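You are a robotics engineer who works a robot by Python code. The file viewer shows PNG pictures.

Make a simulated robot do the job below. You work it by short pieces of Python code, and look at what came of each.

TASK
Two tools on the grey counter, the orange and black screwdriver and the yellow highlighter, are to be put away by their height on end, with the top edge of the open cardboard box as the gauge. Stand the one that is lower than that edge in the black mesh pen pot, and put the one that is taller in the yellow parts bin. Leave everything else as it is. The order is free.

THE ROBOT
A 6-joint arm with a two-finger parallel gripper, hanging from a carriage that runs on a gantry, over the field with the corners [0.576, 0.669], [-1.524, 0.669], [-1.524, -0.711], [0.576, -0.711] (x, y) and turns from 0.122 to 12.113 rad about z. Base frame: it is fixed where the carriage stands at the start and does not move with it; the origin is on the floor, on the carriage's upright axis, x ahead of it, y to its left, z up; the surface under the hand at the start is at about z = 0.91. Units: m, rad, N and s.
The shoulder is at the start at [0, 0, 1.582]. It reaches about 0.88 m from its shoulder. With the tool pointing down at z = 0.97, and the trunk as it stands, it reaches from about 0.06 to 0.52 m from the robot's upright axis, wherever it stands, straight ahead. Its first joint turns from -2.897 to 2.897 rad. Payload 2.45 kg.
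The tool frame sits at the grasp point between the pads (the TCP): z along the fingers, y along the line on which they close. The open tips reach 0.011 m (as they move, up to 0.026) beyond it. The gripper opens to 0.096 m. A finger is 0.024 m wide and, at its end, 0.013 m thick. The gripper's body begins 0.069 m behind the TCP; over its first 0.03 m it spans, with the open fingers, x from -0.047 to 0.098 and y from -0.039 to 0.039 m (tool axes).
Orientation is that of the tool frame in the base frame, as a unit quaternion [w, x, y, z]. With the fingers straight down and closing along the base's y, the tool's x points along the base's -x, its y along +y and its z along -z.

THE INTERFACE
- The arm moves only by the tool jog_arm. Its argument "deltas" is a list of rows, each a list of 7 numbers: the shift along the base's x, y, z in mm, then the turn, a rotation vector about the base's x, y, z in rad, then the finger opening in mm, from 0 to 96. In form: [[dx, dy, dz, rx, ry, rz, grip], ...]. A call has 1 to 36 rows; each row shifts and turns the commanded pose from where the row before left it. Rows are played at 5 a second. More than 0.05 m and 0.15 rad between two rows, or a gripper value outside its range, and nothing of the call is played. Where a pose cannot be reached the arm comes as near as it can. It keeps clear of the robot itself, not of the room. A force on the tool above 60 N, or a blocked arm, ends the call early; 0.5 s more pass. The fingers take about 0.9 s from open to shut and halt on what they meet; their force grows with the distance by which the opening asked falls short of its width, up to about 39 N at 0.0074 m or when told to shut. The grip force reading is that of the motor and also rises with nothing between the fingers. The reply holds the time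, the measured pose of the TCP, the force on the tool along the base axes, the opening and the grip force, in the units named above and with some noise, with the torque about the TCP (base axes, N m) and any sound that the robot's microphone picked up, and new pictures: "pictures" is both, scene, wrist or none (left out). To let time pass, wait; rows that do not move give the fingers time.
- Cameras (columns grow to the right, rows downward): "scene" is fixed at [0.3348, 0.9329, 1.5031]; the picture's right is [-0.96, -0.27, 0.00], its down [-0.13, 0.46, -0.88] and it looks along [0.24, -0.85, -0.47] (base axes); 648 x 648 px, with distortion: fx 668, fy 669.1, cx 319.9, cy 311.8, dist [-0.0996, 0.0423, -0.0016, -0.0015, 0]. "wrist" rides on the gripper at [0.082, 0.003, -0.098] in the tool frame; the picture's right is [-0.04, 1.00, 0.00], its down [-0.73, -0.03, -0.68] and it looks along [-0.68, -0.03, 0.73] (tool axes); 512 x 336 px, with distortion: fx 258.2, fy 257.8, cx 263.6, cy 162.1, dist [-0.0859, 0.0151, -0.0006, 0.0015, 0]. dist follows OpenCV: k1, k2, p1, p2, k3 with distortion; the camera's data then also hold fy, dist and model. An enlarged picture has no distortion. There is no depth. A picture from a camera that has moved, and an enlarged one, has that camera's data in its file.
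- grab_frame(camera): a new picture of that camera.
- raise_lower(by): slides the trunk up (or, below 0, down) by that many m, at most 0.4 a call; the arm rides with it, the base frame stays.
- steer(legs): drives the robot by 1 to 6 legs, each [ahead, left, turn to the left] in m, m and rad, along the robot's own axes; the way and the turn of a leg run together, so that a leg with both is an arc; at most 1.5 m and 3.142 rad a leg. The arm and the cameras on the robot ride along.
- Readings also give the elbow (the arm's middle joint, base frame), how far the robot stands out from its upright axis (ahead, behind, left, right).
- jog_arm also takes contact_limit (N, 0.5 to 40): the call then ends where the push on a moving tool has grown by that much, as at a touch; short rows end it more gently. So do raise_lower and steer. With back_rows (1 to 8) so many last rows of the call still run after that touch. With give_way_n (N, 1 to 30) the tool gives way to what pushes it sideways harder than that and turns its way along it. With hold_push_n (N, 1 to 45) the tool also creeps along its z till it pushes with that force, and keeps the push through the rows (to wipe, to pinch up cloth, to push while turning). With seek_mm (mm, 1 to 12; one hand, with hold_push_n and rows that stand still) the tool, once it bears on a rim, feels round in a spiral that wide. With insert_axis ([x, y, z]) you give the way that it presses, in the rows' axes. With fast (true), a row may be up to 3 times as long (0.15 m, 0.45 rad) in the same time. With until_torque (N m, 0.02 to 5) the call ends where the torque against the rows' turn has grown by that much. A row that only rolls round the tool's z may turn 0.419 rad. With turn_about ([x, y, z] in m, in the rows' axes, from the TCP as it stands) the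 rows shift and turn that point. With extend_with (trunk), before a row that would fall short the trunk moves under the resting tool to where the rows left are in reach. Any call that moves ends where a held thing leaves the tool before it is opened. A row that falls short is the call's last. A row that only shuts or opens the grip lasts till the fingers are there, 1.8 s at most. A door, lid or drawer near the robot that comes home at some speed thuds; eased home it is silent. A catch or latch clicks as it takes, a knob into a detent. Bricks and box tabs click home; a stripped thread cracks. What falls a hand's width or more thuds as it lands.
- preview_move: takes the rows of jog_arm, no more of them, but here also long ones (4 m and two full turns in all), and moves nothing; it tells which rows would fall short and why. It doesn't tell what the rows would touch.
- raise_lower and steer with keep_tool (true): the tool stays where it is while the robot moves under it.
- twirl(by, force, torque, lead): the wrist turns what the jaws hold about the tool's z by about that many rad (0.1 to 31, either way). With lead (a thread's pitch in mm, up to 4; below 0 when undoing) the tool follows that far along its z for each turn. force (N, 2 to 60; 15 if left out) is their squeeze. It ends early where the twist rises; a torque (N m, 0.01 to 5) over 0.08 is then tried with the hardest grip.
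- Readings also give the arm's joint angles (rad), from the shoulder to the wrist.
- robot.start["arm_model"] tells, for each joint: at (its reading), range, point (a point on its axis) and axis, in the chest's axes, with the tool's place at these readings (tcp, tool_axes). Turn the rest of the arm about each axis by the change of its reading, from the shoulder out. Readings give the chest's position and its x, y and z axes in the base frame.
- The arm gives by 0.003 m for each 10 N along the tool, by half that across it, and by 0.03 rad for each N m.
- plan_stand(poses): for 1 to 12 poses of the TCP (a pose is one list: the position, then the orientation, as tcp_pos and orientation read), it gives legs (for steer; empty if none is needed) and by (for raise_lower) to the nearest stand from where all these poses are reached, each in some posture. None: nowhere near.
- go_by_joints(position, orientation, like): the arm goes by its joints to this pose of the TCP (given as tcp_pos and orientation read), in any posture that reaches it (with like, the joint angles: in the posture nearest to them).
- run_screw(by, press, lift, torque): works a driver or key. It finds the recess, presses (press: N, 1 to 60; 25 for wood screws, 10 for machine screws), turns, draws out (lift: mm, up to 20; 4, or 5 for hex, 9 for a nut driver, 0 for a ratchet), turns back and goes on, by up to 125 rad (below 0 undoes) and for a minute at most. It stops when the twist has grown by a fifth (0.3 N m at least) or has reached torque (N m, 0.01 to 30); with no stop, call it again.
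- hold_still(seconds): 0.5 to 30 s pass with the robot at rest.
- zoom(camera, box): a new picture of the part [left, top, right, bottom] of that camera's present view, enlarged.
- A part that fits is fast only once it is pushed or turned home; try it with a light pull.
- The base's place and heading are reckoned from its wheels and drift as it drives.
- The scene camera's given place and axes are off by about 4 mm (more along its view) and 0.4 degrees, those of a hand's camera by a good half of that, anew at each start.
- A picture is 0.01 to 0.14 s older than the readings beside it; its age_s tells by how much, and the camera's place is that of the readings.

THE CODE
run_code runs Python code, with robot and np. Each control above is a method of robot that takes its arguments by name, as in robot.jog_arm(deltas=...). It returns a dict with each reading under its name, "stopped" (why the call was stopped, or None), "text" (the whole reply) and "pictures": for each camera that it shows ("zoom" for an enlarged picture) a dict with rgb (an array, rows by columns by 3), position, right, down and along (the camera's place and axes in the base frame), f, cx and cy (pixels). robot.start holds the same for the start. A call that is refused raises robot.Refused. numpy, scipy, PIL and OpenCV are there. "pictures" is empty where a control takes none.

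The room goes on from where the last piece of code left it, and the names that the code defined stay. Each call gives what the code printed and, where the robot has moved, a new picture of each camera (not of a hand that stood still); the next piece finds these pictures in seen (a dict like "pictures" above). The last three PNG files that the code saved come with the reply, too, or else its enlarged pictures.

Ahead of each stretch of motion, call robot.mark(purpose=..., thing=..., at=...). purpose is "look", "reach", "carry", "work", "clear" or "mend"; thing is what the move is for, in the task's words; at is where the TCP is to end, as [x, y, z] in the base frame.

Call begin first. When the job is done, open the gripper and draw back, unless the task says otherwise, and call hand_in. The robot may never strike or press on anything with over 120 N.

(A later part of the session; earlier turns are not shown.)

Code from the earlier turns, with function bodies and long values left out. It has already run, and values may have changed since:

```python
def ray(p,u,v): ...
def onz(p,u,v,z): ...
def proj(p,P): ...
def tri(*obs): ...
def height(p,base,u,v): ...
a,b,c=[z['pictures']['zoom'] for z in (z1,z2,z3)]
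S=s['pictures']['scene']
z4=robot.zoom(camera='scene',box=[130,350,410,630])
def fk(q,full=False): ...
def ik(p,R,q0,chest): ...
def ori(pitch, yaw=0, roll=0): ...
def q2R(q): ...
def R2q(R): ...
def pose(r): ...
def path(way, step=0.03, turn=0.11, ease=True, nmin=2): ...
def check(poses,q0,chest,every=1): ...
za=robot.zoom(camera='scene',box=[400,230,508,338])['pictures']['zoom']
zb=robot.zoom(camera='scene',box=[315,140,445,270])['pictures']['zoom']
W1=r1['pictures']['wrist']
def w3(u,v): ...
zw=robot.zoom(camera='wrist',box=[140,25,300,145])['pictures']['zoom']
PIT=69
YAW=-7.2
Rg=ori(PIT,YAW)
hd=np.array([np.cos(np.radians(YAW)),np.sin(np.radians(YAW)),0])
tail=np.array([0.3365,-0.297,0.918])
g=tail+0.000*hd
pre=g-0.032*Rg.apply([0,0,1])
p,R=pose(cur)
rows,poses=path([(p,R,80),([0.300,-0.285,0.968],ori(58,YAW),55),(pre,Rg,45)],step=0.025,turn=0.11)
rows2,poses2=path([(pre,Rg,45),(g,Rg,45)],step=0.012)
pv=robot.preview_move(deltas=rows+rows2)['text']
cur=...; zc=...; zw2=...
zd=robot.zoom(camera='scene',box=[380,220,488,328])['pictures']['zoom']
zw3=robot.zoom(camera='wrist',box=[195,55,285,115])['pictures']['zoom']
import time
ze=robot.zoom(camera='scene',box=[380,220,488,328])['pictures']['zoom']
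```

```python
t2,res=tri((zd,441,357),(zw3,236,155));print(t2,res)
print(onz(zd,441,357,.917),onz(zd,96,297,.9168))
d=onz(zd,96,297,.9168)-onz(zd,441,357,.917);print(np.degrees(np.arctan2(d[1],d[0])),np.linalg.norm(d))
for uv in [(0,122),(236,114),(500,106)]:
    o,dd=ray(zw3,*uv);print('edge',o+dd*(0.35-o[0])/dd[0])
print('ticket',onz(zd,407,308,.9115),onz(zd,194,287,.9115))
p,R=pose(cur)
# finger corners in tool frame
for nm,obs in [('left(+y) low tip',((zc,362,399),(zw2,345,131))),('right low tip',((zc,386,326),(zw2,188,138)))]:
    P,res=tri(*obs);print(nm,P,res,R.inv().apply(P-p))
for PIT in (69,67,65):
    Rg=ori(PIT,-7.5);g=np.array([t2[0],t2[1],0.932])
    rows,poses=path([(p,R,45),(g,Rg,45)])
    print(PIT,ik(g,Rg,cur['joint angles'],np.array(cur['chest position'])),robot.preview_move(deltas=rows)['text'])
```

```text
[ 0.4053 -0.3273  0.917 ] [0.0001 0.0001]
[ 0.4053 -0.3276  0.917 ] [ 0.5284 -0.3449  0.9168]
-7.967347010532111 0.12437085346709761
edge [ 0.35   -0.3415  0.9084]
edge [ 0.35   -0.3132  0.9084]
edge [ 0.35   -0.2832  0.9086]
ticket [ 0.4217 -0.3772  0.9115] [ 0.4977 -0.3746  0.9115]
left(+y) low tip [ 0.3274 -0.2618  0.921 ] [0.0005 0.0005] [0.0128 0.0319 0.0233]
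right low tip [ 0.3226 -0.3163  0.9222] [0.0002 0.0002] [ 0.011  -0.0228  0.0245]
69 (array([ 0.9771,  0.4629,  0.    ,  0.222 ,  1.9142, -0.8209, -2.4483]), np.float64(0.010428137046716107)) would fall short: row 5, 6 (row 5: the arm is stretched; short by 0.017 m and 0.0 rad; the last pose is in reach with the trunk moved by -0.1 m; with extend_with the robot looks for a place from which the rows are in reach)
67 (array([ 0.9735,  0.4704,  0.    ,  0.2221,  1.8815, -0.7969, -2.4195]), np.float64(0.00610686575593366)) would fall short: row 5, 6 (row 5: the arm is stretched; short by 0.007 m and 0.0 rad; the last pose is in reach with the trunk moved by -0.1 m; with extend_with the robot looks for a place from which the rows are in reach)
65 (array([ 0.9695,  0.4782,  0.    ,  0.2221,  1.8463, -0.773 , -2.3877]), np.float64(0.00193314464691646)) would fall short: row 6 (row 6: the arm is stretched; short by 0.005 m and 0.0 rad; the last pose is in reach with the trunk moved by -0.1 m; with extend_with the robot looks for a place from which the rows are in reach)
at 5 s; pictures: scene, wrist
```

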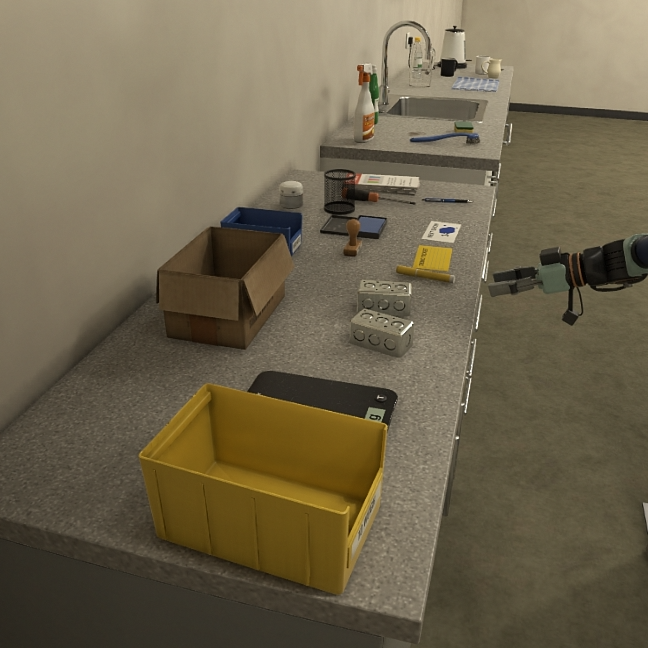

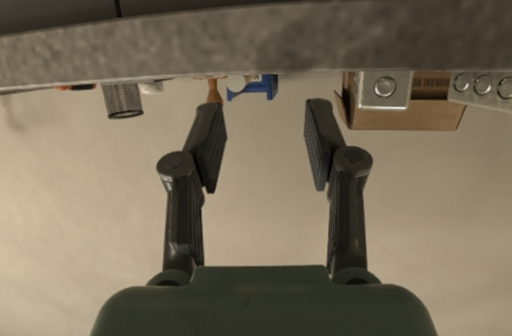

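```python
robot.mark(purpose='reach',thing='yellow highlighter',at=[0.405,-0.327,0.931])
r3=robot.steer(legs=[[0.067,-0.032,0]]);cur=r3;print(r3['text'])
zf=robot.zoom(camera='scene',box=[390,220,498,328])['pictures']['zoom']
zw4=robot.zoom(camera='wrist',box=[190,50,340,150])['pictures']['zoom']
zg=robot.zoom(camera='scene',box=[420,200,600,380])['pictures']['zoom']
```

```text
t: 6.2
tcp_pos: [0.3744, -0.3256, 0.9417]
orientation: [0.564, 0.051, 0.824, -0.034]
force: [-0.6, -0.5, -0.2]
moment: [-0.02, -0.02, -0.01]
grip_width: 0.044
gripper_force: 0.0
joint angles: [1.204, 0.072, 0.0, 0.866, 1.531, -0.969, -2.098]
elbow: [0.0894, -0.0918, 1.2314]
trunk travel left (down, up): [-0.536, 0.066]
robot x, y, heading: [0.0656, -0.0304, -0.002]
stands out: [0.339, 0.094, 0.109, 0.332]
chest position: [0.067, -0.0331, 1.5816]
chest axes: [[1.0, -0.0018, 0.0], [0.0018, 1.0, 0.0], [0.0, 0.0, 1.0]]
at 6 s; pictures: scene, wrist, 028_zoom.png, 029_zoom.png, 030_zoom.png
```

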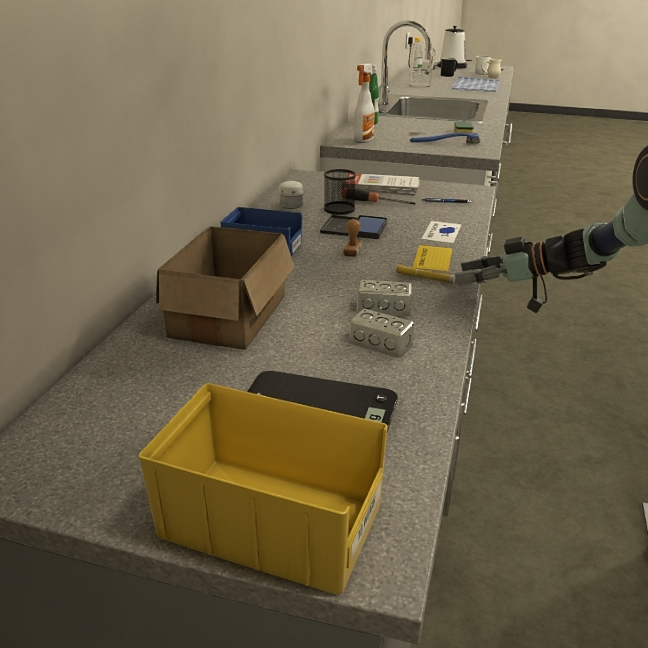

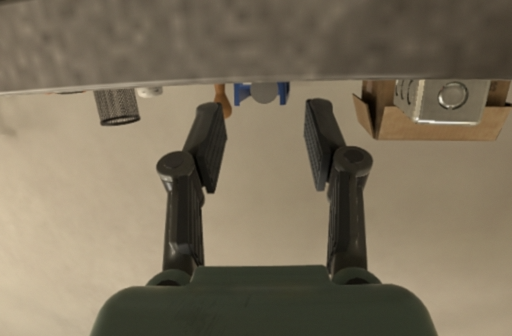

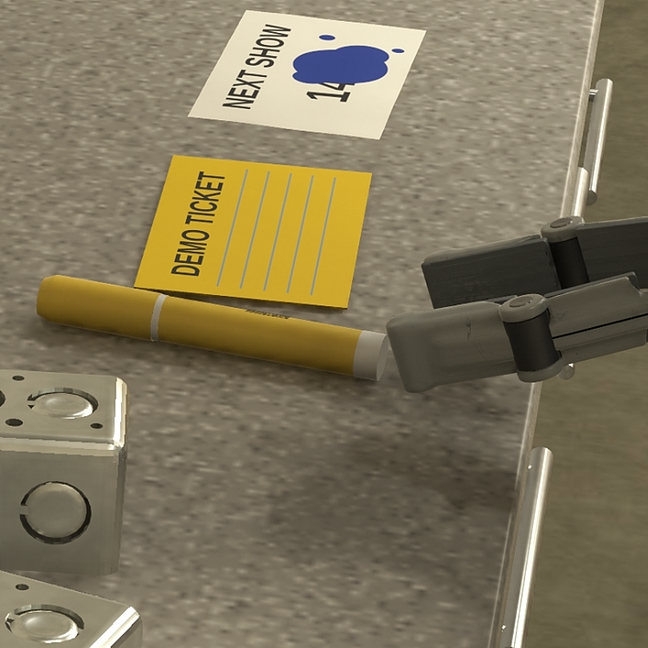

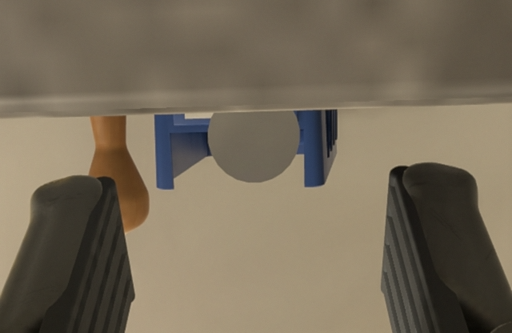

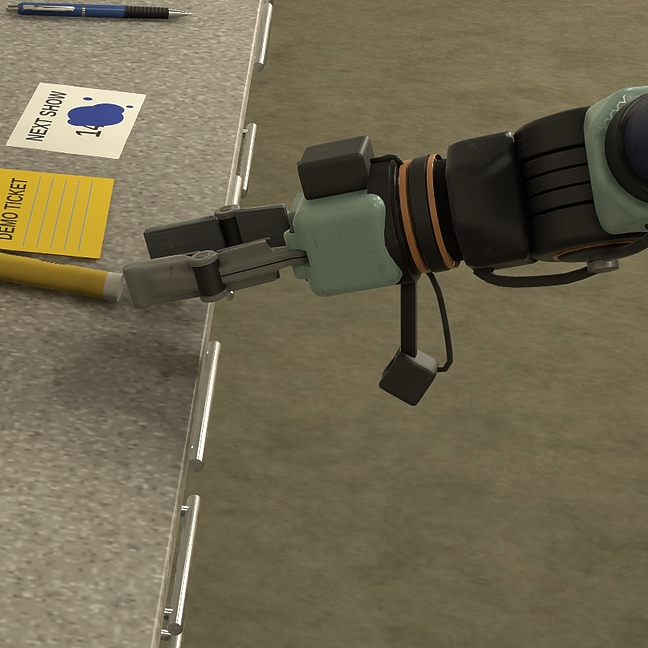

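```python
t3,res=tri((zf,381,357),(zw4,254,137));print(t3,res)
p,R=pose(cur);print(R.inv().apply(t3-p))
Rg=ori(69,-7.5);g=np.array([t3[0]+0.001,t3[1]-0.0005,0.931])
rows,poses=path([(p,R,44),(g,Rg,32)],step=0.012)
r4=robot.jog_arm(deltas=rows,contact_limit=6,pictures='wrist');cur=r4;print(r4['text'])
if r4['stopped'] is None and abs(r4['tcp_pos'][2]-0.931)<0.0017:
    r5=robot.jog_arm(deltas=[[0,0,0,0,0,0,0]],pictures='both');cur=r5;print(r5['text'])
zh=robot.zoom(camera='scene',box=[390,220,498,328])['pictures']['zoom']
zw5=robot.zoom(camera='wrist',box=[190,60,340,160])['pictures']['zoom']
```

```text
[ 0.4054 -0.3284  0.9163] [0.0003 0.0003]
[0.0124 0.001  0.0382]
t: 8.0
tcp_pos: [0.4064, -0.329, 0.9302]
orientation: [0.565, 0.055, 0.822, -0.038]
force: [0.5, 0.0, 0.8]
moment: [-0.01, -0.06, 0.02]
grip_width: 0.0328
gripper_force: 0.1
joint angles: [1.108, 0.169, 0.0, 0.677, 1.669, -0.89, -2.215]
elbow: [0.1094, -0.1174, 1.2373]
joints allow a turn about the tool's z of: [5.236, -0.698]
trunk travel left (down, up): [-0.536, 0.066]
robot x, y, heading: [0.0659, -0.0305, -0.002]
stands out: [0.371, 0.094, 0.109, 0.331]
chest position: [0.0673, -0.0332, 1.5816]
chest axes: [[1.0, -0.0018, 0.0001], [0.0018, 1.0, -0.0001], [-0.0001, 0.0001, 1.0]]
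t: 8.8
tcp_pos: [0.4062, -0.3289, 0.9302]
orientation: [0.564, 0.055, 0.823, -0.038]
force: [0.7, 0.1, -0.4]
mean force: [0.05, -0.07, -0.05]
moment: [0.01, 0.02, -0.01]
grip_width: 0.016
gripper_force: 39.1
joint angles: [1.108, 0.169, 0.0, 0.679, 1.669, -0.89, -2.215]
elbow: [0.1094, -0.1174, 1.2373]
joints allow a turn about the tool's z of: [5.236, -0.698]
trunk travel left (down, up): [-0.536, 0.066]
robot x, y, heading: [0.0659, -0.0305, -0.002]
stands out: [0.37, 0.094, 0.109, 0.33]
chest position: [0.0673, -0.0332, 1.5816]
chest axes: [[1.0, -0.0017, 0.0], [0.0017, 1.0, 0.0], [0.0, 0.0, 1.0]]
at 9 s; pictures: scene, wrist, 034_zoom.png, 035_zoom.png
```

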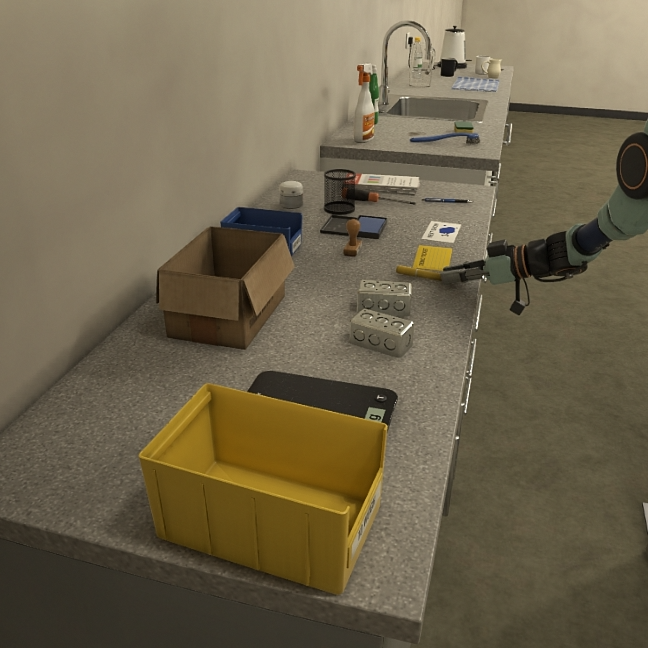

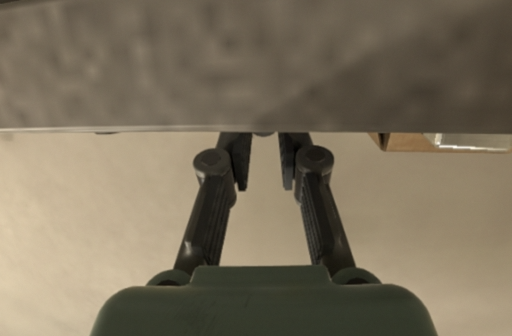

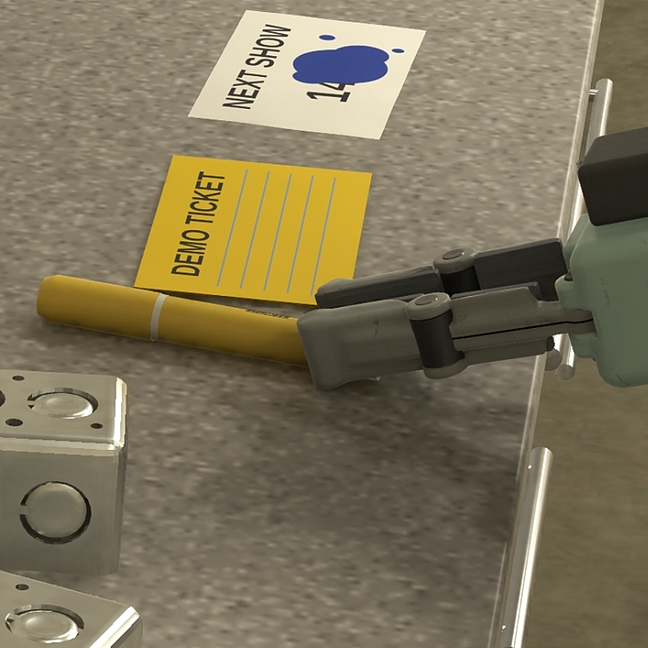

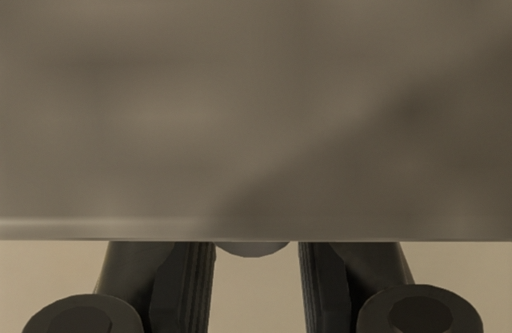

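```python
p,R=pose(cur)
hd=np.array([np.cos(np.radians(-7.6)),np.sin(np.radians(-7.6)),0])
tail_t=R.inv().apply(np.array([0.4054,-0.3288,0.9168])-p);ax_t=R.inv().apply(hd);cap_t=tail_t+0.1243*ax_t
print(tail_t,ax_t,cap_t)
robot.mark(purpose='carry',thing='yellow highlighter',at=[0.755,-0.696,1.036])
rows,poses=path([(p,R,0),(p+[-0.002,0,0.045],ori(63,-7.5),0),(p+[-0.02,0,0.222],ori(-2,0),0)],step=0.03,turn=0.125)
q=check(poses,cur['joint angles'],cur['chest position'])
print([round((a+b.apply(cap_t))[2],3) for a,b,_ in poses])
pv=robot.preview_move(deltas=rows)['text'];print(pv)
if pv.startswith('every row'):
    r6=robot.jog_arm(deltas=rows,pictures='both');cur=r6;print(r6['text'])
    p,R=pose(cur);u,v=proj(S,p+R.apply(cap_t*0.5))
    zi=robot.zoom(camera='scene',box=[int(u-54),int(v-54),int(u+54),int(v+54)])['pictures']['zoom']
    print('cap predicted',p+R.apply(cap_t),proj(zi,p+R.apply(cap_t)),proj(r6['pictures']['wrist'],p+R.apply(cap_t)))
    zj=robot.zoom(camera='scene',box=[315,140,445,270])['pictures']['zoom']
```

```text
[ 0.0128 -0.      0.0041] [-0.3609  0.0012  0.9326] [-0.0321  0.0001  0.12  ]
0 [ 0.406 -0.329  0.93 ] [ 1.11  0.17  0.    0.67  1.67 -0.89 -2.22] 0.0 elbow [ 0.11 -0.12  1.24]
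1 [ 0.406 -0.329  0.941] [ 1.1   0.12  0.    0.82  1.58 -0.87 -2.08] 0.0 elbow [ 0.1  -0.1   1.23]
2 [ 0.405 -0.329  0.963] [ 1.1   0.04  0.    1.05  1.39 -0.86 -1.85] 0.0 elbow [ 0.09 -0.08  1.23]
3 [ 0.403 -0.329  0.987] [ 1.08 -0.02  0.    1.27  1.17 -0.88 -1.58] 0.0 elbow [ 0.08 -0.06  1.23]
4 [ 0.402 -0.329  1.01 ] [ 1.06 -0.05  0.    1.43  0.96 -0.94 -1.35] 0.0 elbow [ 0.08 -0.05  1.23]
5 [ 0.4   -0.329  1.033] [ 1.03 -0.05  0.    1.57  0.78 -1.04 -1.16] 0.0 elbow [ 0.08 -0.05  1.23]
6 [ 0.399 -0.329  1.054] [ 1.   -0.04  0.    1.68  0.63 -1.17 -1.01] 0.0 elbow [ 0.08 -0.05  1.23]
7 [ 0.397 -0.329  1.075] [ 0.97 -0.    0.    1.76  0.51 -1.32 -0.9 ] 0.0 elbow [ 0.09 -0.06  1.23]
8 [ 0.395 -0.329  1.094] [ 0.93  0.05  0.    1.82  0.4  -1.48 -0.81] 0.0 elbow [ 0.1  -0.08  1.23]
9 [ 0.393 -0.329  1.111] [ 0.88  0.11  0.    1.84  0.3  -1.64 -0.76] 0.0 elbow [ 0.12 -0.09  1.23]
10 [ 0.391 -0.329  1.126] [ 0.84  0.18  0.    1.83  0.2  -1.8  -0.73] 0.0 elbow [ 0.13 -0.11  1.24]
11 [ 0.389 -0.329  1.14 ] [ 0.79  0.26  0.    1.79  0.1  -1.95 -0.73] 0.0 elbow [ 0.16 -0.12  1.25]
12 [ 0.387 -0.329  1.149] [ 0.75  0.31  0.    1.73  0.01 -2.01 -0.74] 0.0103 elbow [ 0.17 -0.13  1.26]
13 [ 0.386 -0.329  1.152] [ 0.74  0.33  0.    1.69 -0.03 -2.01 -0.75] 0.0209 elbow [ 0.18 -0.13  1.26]
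[np.float64(0.917), np.float64(0.925), np.float64(0.941), np.float64(0.956), np.float64(0.969), np.float64(0.981), np.float64(0.991), np.float64(1.0), np.float64(1.008), np.float64(1.015), np.float64(1.02), np.float64(1.026), np.float64(1.029), np.float64(1.031)]
would fall short: row 12, 13 (row 12: joint 5 at its end (1 is at the shoulder); short by 0.004 m and 0.052 rad; the last pose is in reach with the trunk moved by 0.05 m; with extend_with the robot looks for a place from which the rows are in reach)
at 9 s; pictures: scene, wrist
```

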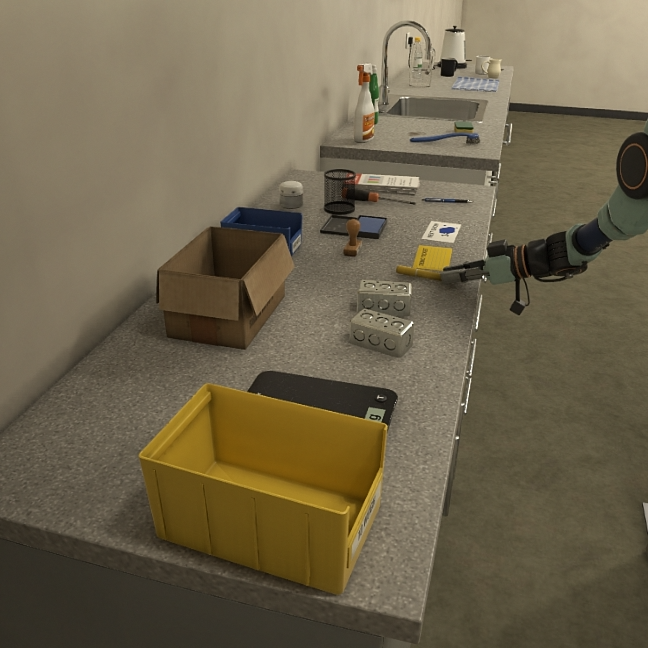

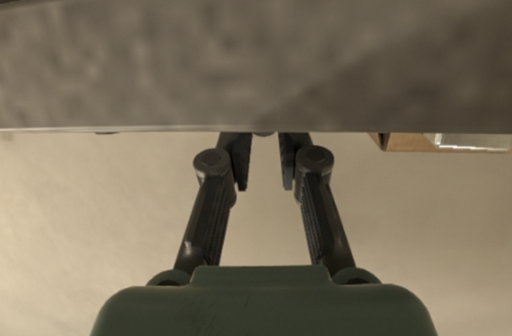

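```python
p,R=pose(cur)
Rt=ori(7,-3);pt=p+[-0.02,0,0.215]
rows,poses=path([(p,R,0),(p+[-0.002,0,0.045],ori(63,-7.5),0),(pt,Rt,0)],step=0.03,turn=0.125)
q=check(poses,cur['joint angles'],cur['chest position'],4)
capT=pt+Rt.apply(cap_t);print(capT)
way=[]
for f in np.linspace(0,1,6):
    Rr=ori(7-28*f,-3+3*f);cc=capT.copy();cc[2]=capT[2]+(0.913-capT[2])*f;way.append((cc-Rr.apply(cap_t),Rr,0))
check(way,q,cur['chest position'])
pv=robot.preview_move(deltas=rows)['text'];print(pv)
if pv.startswith('every row'):
    r6=robot.jog_arm(deltas=rows,pictures='both');cur=r6;print(r6['text'])
    p,R=pose(cur);u,v=proj(S,p+R.apply(cap_t*0.5))
    zi=robot.zoom(camera='scene',box=[int(u-54),int(v-54),int(u+54),int(v+54)])['pictures']['zoom']
    print('cap predicted',p+R.apply(cap_t),proj(zi,p+R.apply(cap_t)),proj(r6['pictures']['wrist'],p+R.apply(cap_t)))
    zj=robot.zoom(camera='scene',box=[315,140,445,270])['pictures']['zoom']
```

```text
0 [ 0.406 -0.329  0.93 ] [ 1.11  0.17  0.    0.67  1.67 -0.89 -2.22] 0.0 elbow [ 0.11 -0.12  1.24]
4 [ 0.402 -0.329  1.01 ] [ 1.06 -0.05  0.    1.43  0.98 -0.94 -1.36] 0.0 elbow [ 0.08 -0.05  1.23]
8 [ 0.394 -0.329  1.095] [ 0.93  0.04  0.    1.82  0.4  -1.47 -0.8 ] 0.0 elbow [ 0.1  -0.07  1.23]
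12 [ 0.386 -0.329  1.145] [ 0.79  0.27  0.    1.8   0.09 -1.98 -0.7 ] 0.0 elbow [ 0.16 -0.13  1.25]
[ 0.4326 -0.3312  1.03  ]
0 [ 0.386 -0.329  1.145] [ 0.79  0.27  0.    1.8   0.09 -1.98 -0.7 ] 0.0 elbow [ 0.16 -0.13  1.25]
1 [ 0.398 -0.33   1.126] [ 0.74  0.32  0.    1.66  0.02 -1.97 -0.69] 0.0 elbow [ 0.18 -0.13  1.26]
2 [ 0.409 -0.331  1.105] [ 0.69  0.38  0.    1.5  -0.05 -1.94 -0.68] 0.0 elbow [ 0.19 -0.14  1.27]
3 [ 0.421 -0.331  1.084] [ 0.65  0.45  0.    1.31 -0.11 -1.9  -0.66] 0.0 elbow [ 0.22 -0.15  1.28]
4 [ 0.434 -0.331  1.061] [ 0.61  0.54  0.    1.07 -0.16 -1.83 -0.63] 0.0 elbow [ 0.24 -0.16  1.3 ]
5 [ 0.446 -0.331  1.037] [ 0.58  0.69  0.    0.71 -0.2  -1.71 -0.57] 0.0 elbow [ 0.28 -0.17  1.33]
every row is in reach
t: 11.7
tcp_pos: [0.386, -0.3281, 1.1472]
orientation: [0.064, 0.028, 0.998, 0.001]
force: [0.9, -0.4, -0.8]
moment: [0.01, -0.01, 0.0]
grip_width: 0.016
gripper_force: 39.3
joint angles: [0.791, 0.271, 0.0, 1.808, 0.098, -1.984, -0.695]
elbow: [0.1596, -0.1272, 1.2505]
joints allow a turn about the tool's z of: [3.665, -2.269]
trunk travel left (down, up): [-0.536, 0.066]
robot x, y, heading: [0.0659, -0.0305, -0.002]
stands out: [0.356, 0.097, 0.109, 0.347]
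chest position: [0.0673, -0.0332, 1.5816]
chest axes: [[1.0, -0.0018, 0.0], [0.0018, 1.0, 0.0], [0.0, 0.0, 1.0]]
cap predicted [ 0.4331 -0.3299  1.0323] [238.8037 484.1317] [264.6099  94.1365]
at 12 s; pictures: scene, wrist, 041_zoom.png, 042_zoom.png
```

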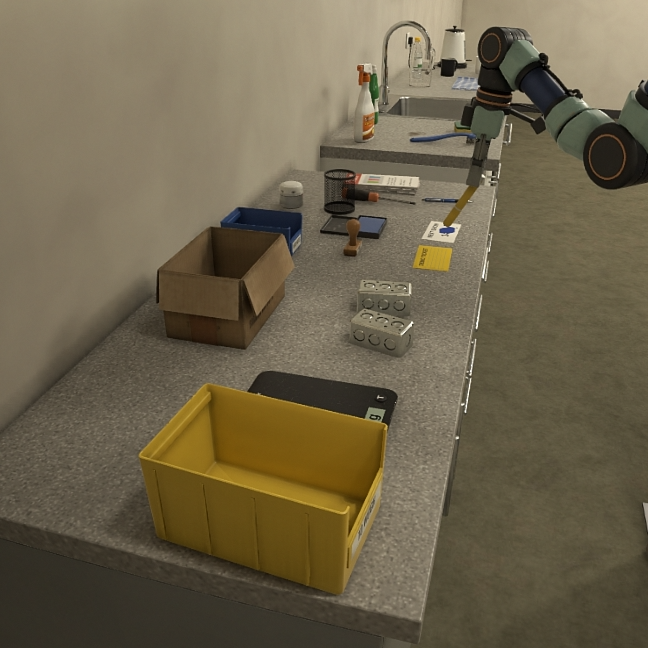

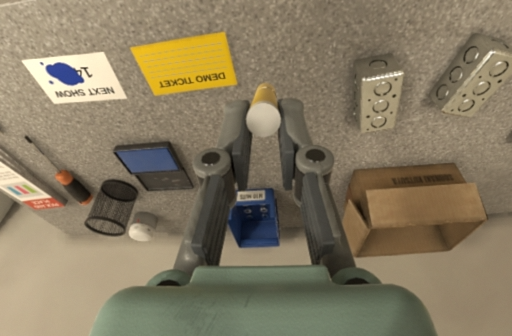

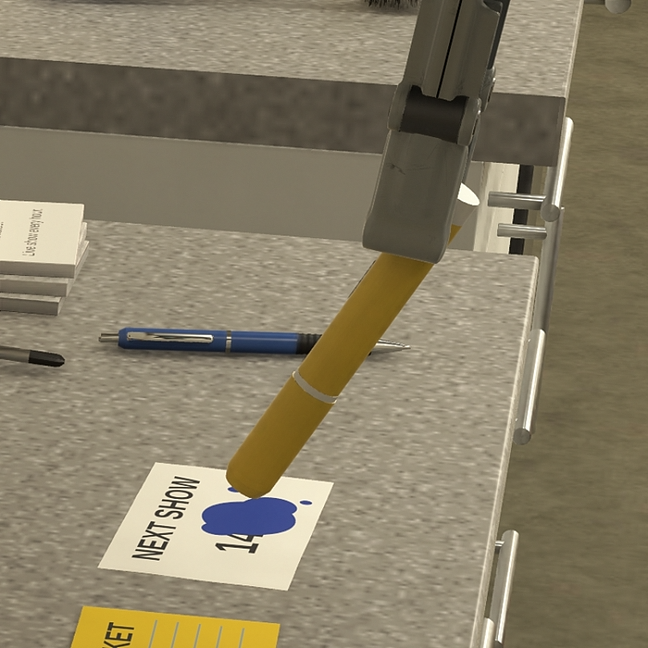

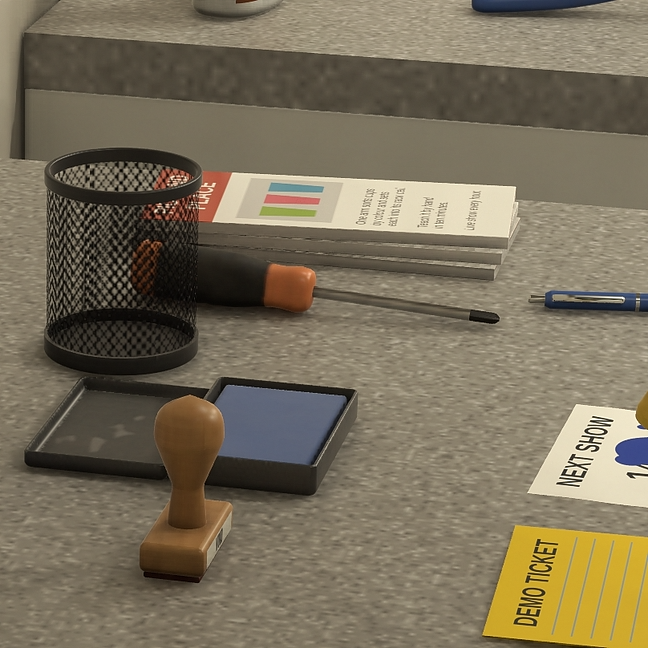

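```python
W6=r6['pictures']['wrist']
print(tri((zj,123,173),(W6,105.5,226)))
r7=robot.steer(legs=[[0.313,-0.366,0]]);cur=r7;print(r7['text'])
zk=robot.zoom(camera='scene',box=[280,100,400,220])['pictures']['zoom']
zw7=robot.zoom(camera='wrist',box=[140,0,350,150])['pictures']['zoom']
p,R=pose(cur);print('cap',p+R.apply(cap_t),proj(zk,p+R.apply(cap_t)),proj(zw7,p+R.apply(cap_t)))
```

```text
(array([ 0.7391, -0.6891,  1.0043]), array([0.0024, 0.0024]))
t: 14.5
tcp_pos: [0.6943, -0.6863, 1.1467]
orientation: [0.059, 0.028, 0.998, -0.001]
force: [0.2, 0.5, 0.4]
moment: [0.01, -0.01, 0.03]
grip_width: 0.016
gripper_force: 39.2
joint angles: [0.787, 0.274, 0.0, 1.801, 0.091, -1.986, -0.695]
elbow: [0.4678, -0.4859, 1.2523]
trunk travel left (down, up): [-0.536, 0.066]
robot x, y, heading: [0.374, -0.3894, -0.002]
stands out: [0.358, 0.097, 0.109, 0.347]
chest position: [0.3759, -0.3909, 1.5818]
chest axes: [[1.0, -0.0051, 0.0], [0.0051, 1.0, 0.0], [0.0, 0.0, 1.0]]
cap [ 0.7402 -0.6886  1.0313] [320.9907 351.8939] [302.6298 212.4135]
at 15 s; pictures: scene, wrist, 045_zoom.png, 046_zoom.png
```

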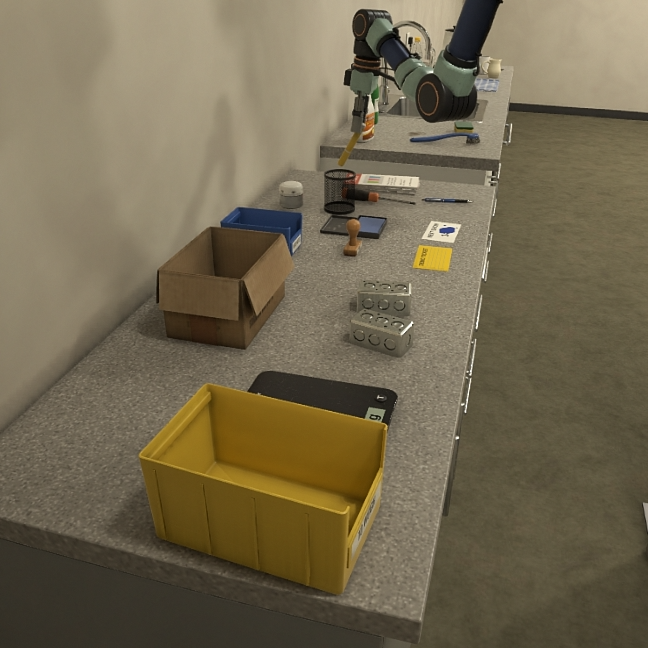

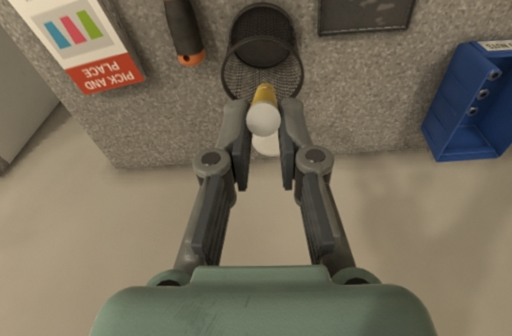

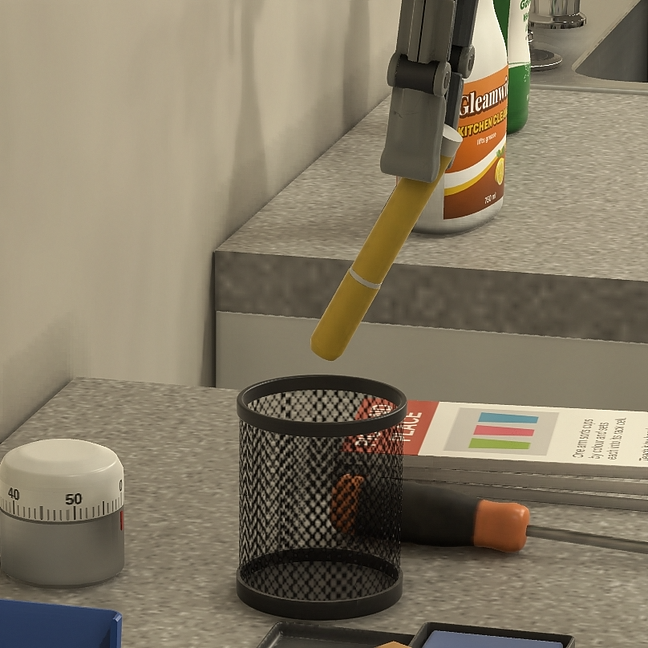

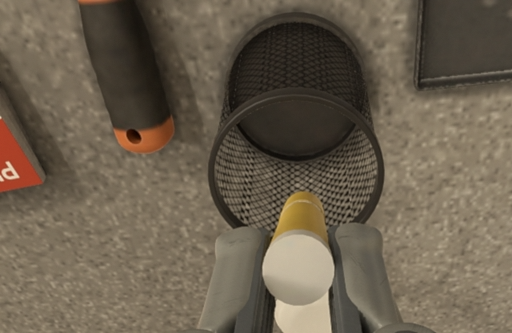

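```python
def circ(pts):
    pts=np.array(pts)[:,:2];A=np.c_[2*pts,np.ones(len(pts))];x=np.linalg.lstsq(A,(pts**2).sum(1),rcond=None)[0]
    return x[:2],np.sqrt(x[2]+x[:2]@x[:2])
pc,pr=circ([onz(zw7,u,v,1.002) for u,v in [(208,170),(384,170),(296,90),(228,222),(366,220),(236,112),(357,112)]]);print(pc,pr)
p,R=pose(cur);cap0=p+R.apply(cap_t)
foot=np.array([pc[0]-0.006,pc[1],0.921])
way=[(p,R,0)]
for f in (0.33,0.66,1):
    Rr=ori(7-19*f,-3+3*f);cc=cap0+(foot-cap0)*f;way.append((cc-Rr.apply(cap_t),Rr,0))
rows,poses=path(way,step=0.02)
q=check(poses,cur['joint angles'],cur['chest position'],2)
pv=robot.preview_move(deltas=rows+[[0,0,-14,0,0,0,0]])['text'];print(pv)
if pv.startswith('every row') and np.linalg.norm(pc-cap0[:2])<0.015:
    robot.mark(purpose='carry',thing='yellow highlighter',at=[float(x) for x in way[-1][0]+[0,0,-0.009]])
    r8=robot.jog_arm(deltas=rows);cur=r8;print(r8['text'])
    if r8['stopped'] is None:
        r9=robot.jog_arm(deltas=[[0,0,-2.5,0,0,0,0]]*6,contact_limit=2.5,pictures='both');cur=r9;print(r9['text'])
    p,R=pose(cur);print('cap',p+R.apply(cap_t))
    zl=robot.zoom(camera='scene',box=[285,115,395,225])['pictures']['zoom']
    zw9=robot.zoom(camera='wrist',box=[0,0,400,262])['pictures']['zoom']
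```

```text
[ 0.7423 -0.6915] 0.041925886962761845
0 [ 0.694 -0.686  1.147] [ 0.79  0.28  0.    1.8   0.09 -1.99 -0.69] 0.0 elbow [ 0.47 -0.48  1.25]
2 [ 0.7   -0.688  1.129] [ 0.76  0.3   0.    1.71  0.04 -1.96 -0.7 ] 0.0 elbow [ 0.48 -0.49  1.25]
4 [ 0.712 -0.69   1.096] [ 0.71  0.35  0.    1.52 -0.03 -1.91 -0.7 ] 0.0 elbow [ 0.49 -0.49  1.26]
6 [ 0.724 -0.691  1.063] [ 0.67  0.43  0.    1.29 -0.1  -1.84 -0.68] 0.0 elbow [ 0.52 -0.5   1.27]
8 [ 0.73  -0.692  1.045] [ 0.64  0.48  0.    1.14 -0.13 -1.78 -0.66] 0.0 elbow [ 0.53 -0.51  1.28]
every row is in reach
t: 16.6
tcp_pos: [0.7304, -0.6935, 1.043]
orientation: [-0.103, -0.002, 0.995, 0.0]
force: [-0.8, -0.6, -0.3]
moment: [0.02, 0.0, -0.01]
grip_width: 0.016
gripper_force: 38.9
joint angles: [0.641, 0.476, 0.0, 1.134, -0.126, -1.773, -0.661]
elbow: [0.5292, -0.5118, 1.2842]
joints allow a turn about the tool's z of: [3.665, -2.269]
trunk travel left (down, up): [-0.536, 0.066]
robot x, y, heading: [0.3743, -0.3896, -0.002]
stands out: [0.46, 0.096, 0.109, 0.352]
chest position: [0.3762, -0.3912, 1.5818]
chest axes: [[1.0, -0.0051, 0.0], [0.0051, 1.0, 0.0], [0.0, 0.0, 1.0]]
t: 17.8
tcp_pos: [0.7317, -0.6916, 1.0374]
orientation: [-0.102, -0.002, 0.995, 0.0]
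force: [-0.6, 0.6, 0.1]
moment: [0.01, 0.01, 0.0]
grip_width: 0.016
gripper_force: 38.7
joint angles: [0.641, 0.475, 0.0, 1.124, -0.124, -1.761, -0.66]
elbow: [0.5292, -0.5118, 1.2842]
joints allow a turn about the tool's z of: [3.665, -2.269]
trunk travel left (down, up): [-0.536, 0.066]
robot x, y, heading: [0.3743, -0.3896, -0.002]
stands out: [0.46, 0.096, 0.109, 0.351]
chest position: [0.3763, -0.3912, 1.5818]
chest axes: [[1.0, -0.0051, 0.0], [0.0051, 1.0, 0.0], [0.0, 0.0, 1.0]]
stopped in row 4: the force on the tool changed by as much as was asked; the commanded pose now lies on the row's line, as far along as the tool got
cap [ 0.7387 -0.6914  0.9134]
at 18 s; pictures: scene, wrist, 051_zoom.png, 052_zoom.png
```

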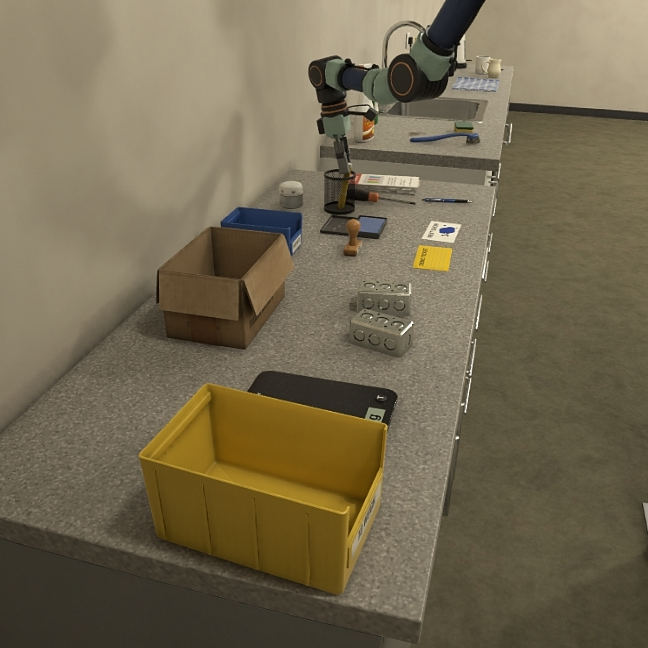

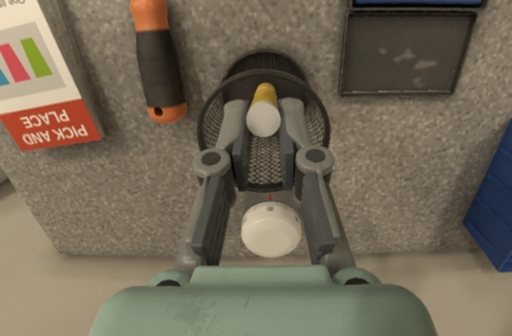

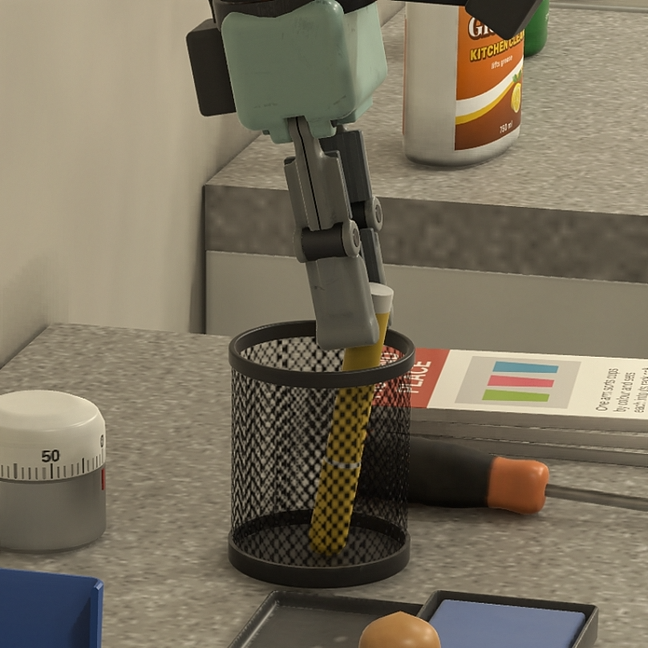

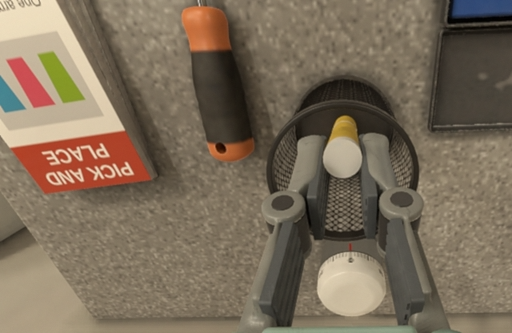

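```python
print('butt',tri((zj,131,266),(zw9,233,153)),onz(zw9,233,153,.925),onz(zw7,146,143,.925))
print('neck',tri((zj,314,290),(zw9,203,9)),onz(zw9,203,9,.921))
for (u1,v1),(u2,v2) in [((207,143),(253,138)),((196,100),(245,95)),((191,60),(234,55)),((182,20),(227,16))]:
    A,B=onz(zw9,u1,v1,.924),onz(zw9,u2,v2,.924);print((A+B)/2,np.linalg.norm(A-B))
print('leaflets low',onz(zw9,157,178,.91),onz(zw9,70,0,.91),'top',onz(zw9,150,180,.935),onz(zw9,49,0,.935))
print('leaf corner',onz(zj,496,279,.909),height(zj,onz(zj,510,279,.909),510,238))
print('tip',tri((zj,500,318),(W6,26,136)),onz(zj,500,318,.914))
zm=robot.zoom(camera='scene',box=[330,150,438,258])['pictures']['zoom']
```

```text
butt (array([ 0.755 , -0.7818,  0.9254]), array([0.0025, 0.0025])) [ 0.7525 -0.782   0.925 ] [ 0.7555 -0.7832  0.925 ]
neck (array([ 0.6546, -0.7804,  0.9219]), array([0.0008, 0.0008])) [ 0.6553 -0.7805  0.921 ]
[ 0.7424 -0.7825  0.924 ] 0.03777363610297574
[ 0.7097 -0.7818  0.924 ] 0.037224793001136645
[ 0.6834 -0.7807  0.924 ] 0.030709096243929507
[ 0.6604 -0.7798  0.924 ] 0.030012055633641125
leaflets low [ 0.7794 -0.8631  0.91  ] [ 0.6463 -0.8736  0.91  ] top [ 0.7696 -0.8513  0.935 ] [ 0.6483 -0.8671  0.935 ]
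leaf corner [ 0.5659 -0.866   0.909 ] [ 0.5599 -0.8679  0.9328]
tip (array([ 0.5495, -0.7686,  0.9193]), array([0.0005, 0.0005])) [ 0.5519 -0.7854  0.914 ]
at 18 s; pictures: 054_zoom.png
```

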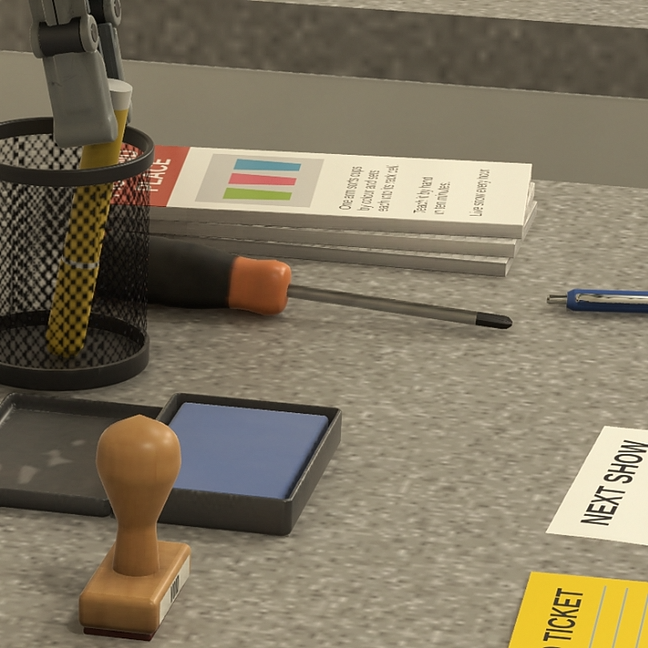

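```python
p,R=pose(cur)
Rs=ori(4,-1.7);gs=np.array([0.686,-0.781,0.9375])
up=np.array([p[0]+0.002,p[1]-0.002,1.075])
rows,poses=path([(p,R,42),(up,ori(-9,0),48),([0.70,-0.762,1.068],ori(0,-1.5),56),(gs+[-0.003,0,0.065],Rs,56)],step=0.025)
rows2,poses2=path([poses[-1],(gs,Rs,56)],step=0.02)
check(poses+poses2,cur['joint angles'],cur['chest position'])
pv=robot.preview_move(deltas=rows+rows2)['text'];print(pv)
if pv.startswith('every row'):
    robot.mark(purpose='clear',thing='yellow highlighter',at=[float(x) for x in p])
    r10=robot.jog_arm(deltas=[[0,0,0,0,0,0,42]]);print(r10['text'])
    robot.mark(purpose='reach',thing='orange and black screwdriver',at=[float(x) for x in gs])
    r11=robot.jog_arm(deltas=rows,pictures='both');cur=r11;print(r11['text'])
    zn=robot.zoom(camera='scene',box=[310,130,425,245])['pictures']['zoom']
    zw11=robot.zoom(camera='wrist',box=[130,0,450,210])['pictures']['zoom']
```

```text
0 [ 0.732 -0.692  1.037] [ 0.64  0.48  0.    1.11 -0.12 -1.75 -0.66] 0.0 elbow [ 0.53 -0.51  1.28]
1 [ 0.733 -0.692  1.048] [ 0.64  0.48  0.    1.16 -0.12 -1.79 -0.67] 0.0 elbow [ 0.53 -0.51  1.28]
2 [ 0.734 -0.693  1.069] [ 0.65  0.47  0.    1.24 -0.11 -1.85 -0.67] 0.0 elbow [ 0.53 -0.51  1.28]
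3 [ 0.733 -0.697  1.075] [ 0.67  0.45  0.    1.29 -0.09 -1.85 -0.69] 0.0 elbow [ 0.52 -0.51  1.28]
4 [ 0.723 -0.717  1.074] [ 0.73  0.45  0.    1.3  -0.06 -1.81 -0.73] 0.0 elbow [ 0.52 -0.51  1.28]
5 [ 0.71  -0.744  1.071] [ 0.8   0.45  0.    1.29 -0.03 -1.76 -0.78] 0.0 elbow [ 0.51 -0.52  1.28]
6 [ 0.7   -0.762  1.068] [ 0.85  0.45  0.    1.28  0.   -1.73 -0.83] 0.0 elbow [ 0.5  -0.53  1.28]
7 [ 0.693 -0.771  1.057] [ 0.89  0.44  0.    1.25  0.02 -1.67 -0.86] 0.0 elbow [ 0.49 -0.53  1.28]
8 [ 0.688 -0.778  1.034] [ 0.91  0.44  0.    1.18  0.04 -1.59 -0.88] 0.0 elbow [ 0.49 -0.54  1.28]
9 [ 0.684 -0.781  1.013] [ 0.92  0.44  0.    1.11  0.05 -1.51 -0.9 ] 0.0 elbow [ 0.49 -0.54  1.28]
10 [ 0.683 -0.781  1.002] [ 0.93  0.44  0.    1.07  0.06 -1.47 -0.9 ] 0.0 elbow [ 0.49 -0.54  1.28]
11 [ 0.683 -0.781  1.002] [ 0.93  0.44  0.    1.07  0.06 -1.47 -0.9 ] 0.0 elbow [ 0.49 -0.54  1.28]
12 [ 0.683 -0.781  0.997] [ 0.93  0.45  0.    1.04  0.06 -1.45 -0.9 ] 0.0 elbow [ 0.49 -0.54  1.28]
13 [ 0.684 -0.781  0.985] [ 0.93  0.46  0.    0.99  0.06 -1.4  -0.91] 0.0 elbow [ 0.49 -0.54  1.28]
14 [ 0.685 -0.781  0.97 ] [ 0.93  0.48  0.    0.9   0.06 -1.34 -0.91] 0.0 elbow [ 0.49 -0.55  1.28]
15 [ 0.685 -0.781  0.955] [ 0.93  0.51  0.    0.8   0.06 -1.26 -0.91] 0.0 elbow [ 0.5  -0.55  1.29]
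16 [ 0.686 -0.781  0.943] [ 0.92  0.53  0.    0.71  0.06 -1.2  -0.91] 0.0 elbow [ 0.5  -0.56  1.3 ]
17 [ 0.686 -0.781  0.938] [ 0.92  0.55  0.    0.66  0.06 -1.17 -0.92] 0.0 elbow [ 0.51 -0.56  1.3 ]
every row is in reach
t: 18.6
tcp_pos: [0.7317, -0.6916, 1.0374]
orientation: [-0.102, -0.002, 0.995, 0.0]
force: [1.3, -0.1, 0.2]
mean force: [-0.09, -0.17, -0.19]
moment: [0.05, 0.01, 0.0]
grip_width: 0.0416
gripper_force: 0.0
joint angles: [0.641, 0.475, 0.0, 1.124, -0.124, -1.759, -0.66]
elbow: [0.5292, -0.5118, 1.2842]
joints allow a turn about the tool's z of: [3.665, -2.269]
trunk travel left (down, up): [-0.536, 0.066]
robot x, y, heading: [0.3743, -0.3896, -0.002]
stands out: [0.46, 0.096, 0.109, 0.351]
chest position: [0.3762, -0.3912, 1.5818]
chest axes: [[1.0, -0.0051, 0.0], [0.0051, 1.0, 0.0], [0.0, 0.0, 1.0]]
t: 21.0
tcp_pos: [0.6811, -0.7814, 1.0038]
orientation: [0.032, 0.016, 0.999, 0.002]
force: [0.1, -0.5, -0.4]
moment: [0.03, -0.04, 0.0]
grip_width: 0.0567
gripper_force: 0.0
joint angles: [0.927, 0.447, 0.0, 1.068, 0.054, -1.482, -0.902]
elbow: [0.4864, -0.5415, 1.2803]
joints allow a turn about the tool's z of: [3.84, -2.094]
trunk travel left (down, up): [-0.536, 0.066]
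robot x, y, heading: [0.3743, -0.3896, -0.002]
stands out: [0.35, 0.096, 0.109, 0.442]
chest position: [0.3762, -0.3912, 1.5818]
chest axes: [[1.0, -0.0051, 0.0], [0.0051, 1.0, 0.0], [0.0, 0.0, 1.0]]
at 21 s; pictures: scene, wrist, 058_zoom.png, 059_zoom.png
```

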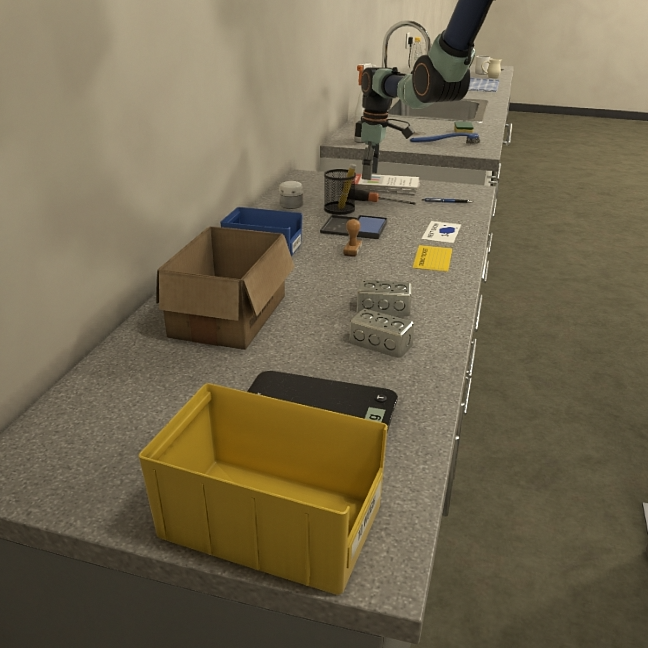

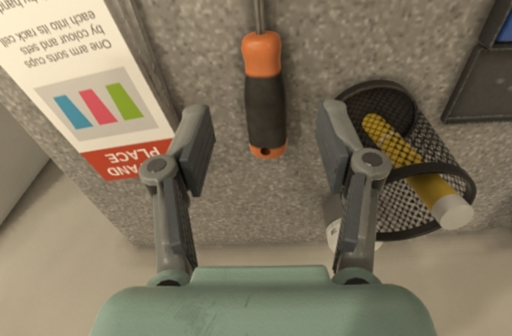

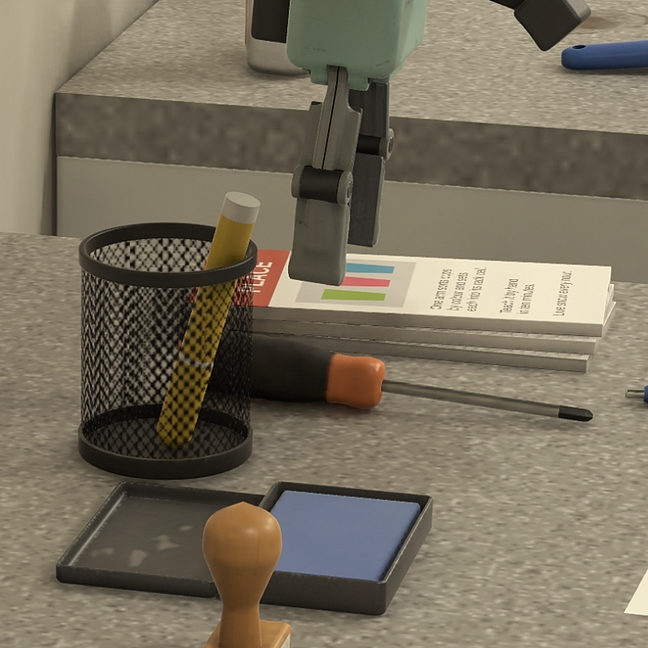

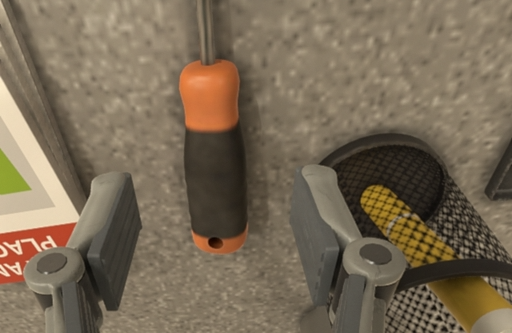

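```python
for v,u1,u2 in [(70,182,238),(85,179,240),(100,181,239),(118,184,239),(132,185,241),(148,184,245),(165,184,247),(190,187,248),(225,191,248)]:
    A,B=onz(zw11,u1,v,.924),onz(zw11,u2,v,.924);print(v,(A+B)/2,round(np.linalg.norm(A-B),4))
print('neck',tri((zn,383,386),(zw11,208,63)),'shaft',onz(zw11,204,0,.921),'butt',onz(zw11,220,243,.926))
e=z4['pictures']['zoom']
for nm,b_,t_ in [('near-back',(70,430),(31,240)),('near-front',(486,560),(502,362)),('far-front',(574,352),(587,168))]:
    B=onz(e,*b_,.909);print(nm,B,height(e,B,*t_))
for uv in [(29,240),(186,75),(588,167),(503,366)]: print('top',onz(e,*uv,1.03))
zo=robot.zoom(camera='scene',box=[130,350,410,630])['pictures']['zoom']
```

```text
70 [ 0.6563 -0.7793  0.924 ] 0.0242
85 [ 0.6626 -0.78    0.924 ] 0.0271
100 [ 0.6694 -0.7803  0.924 ] 0.0265
118 [ 0.678  -0.7803  0.924 ] 0.026
132 [ 0.6852 -0.7801  0.924 ] 0.0273
148 [ 0.6939 -0.78    0.924 ] 0.0307
165 [ 0.7037 -0.7801  0.924 ] 0.0329
190 [ 0.7197 -0.7801  0.924 ] 0.0337
225 [ 0.7454 -0.7805  0.924 ] 0.0342
neck (array([ 0.6541, -0.7801,  0.921 ]), array([0.0004, 0.0004])) shaft [ 0.6312 -0.7797  0.921 ] butt [ 0.7585 -0.781   0.926 ]
near-back [0.6656 0.4553 0.909 ] [0.6685 0.4574 1.0348]
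near-front [0.4418 0.473  0.909 ] [0.437  0.472  1.0338]
far-front [0.4282 0.3315 0.909 ] [0.4271 0.3314 1.0339]
top [0.6729 0.4527 1.03  ]
top [0.6584 0.3049 1.03  ]
top [0.4275 0.3254 1.03  ]
top [0.4369 0.4703 1.03  ]
at 21 s; pictures: 061_zoom.png
```

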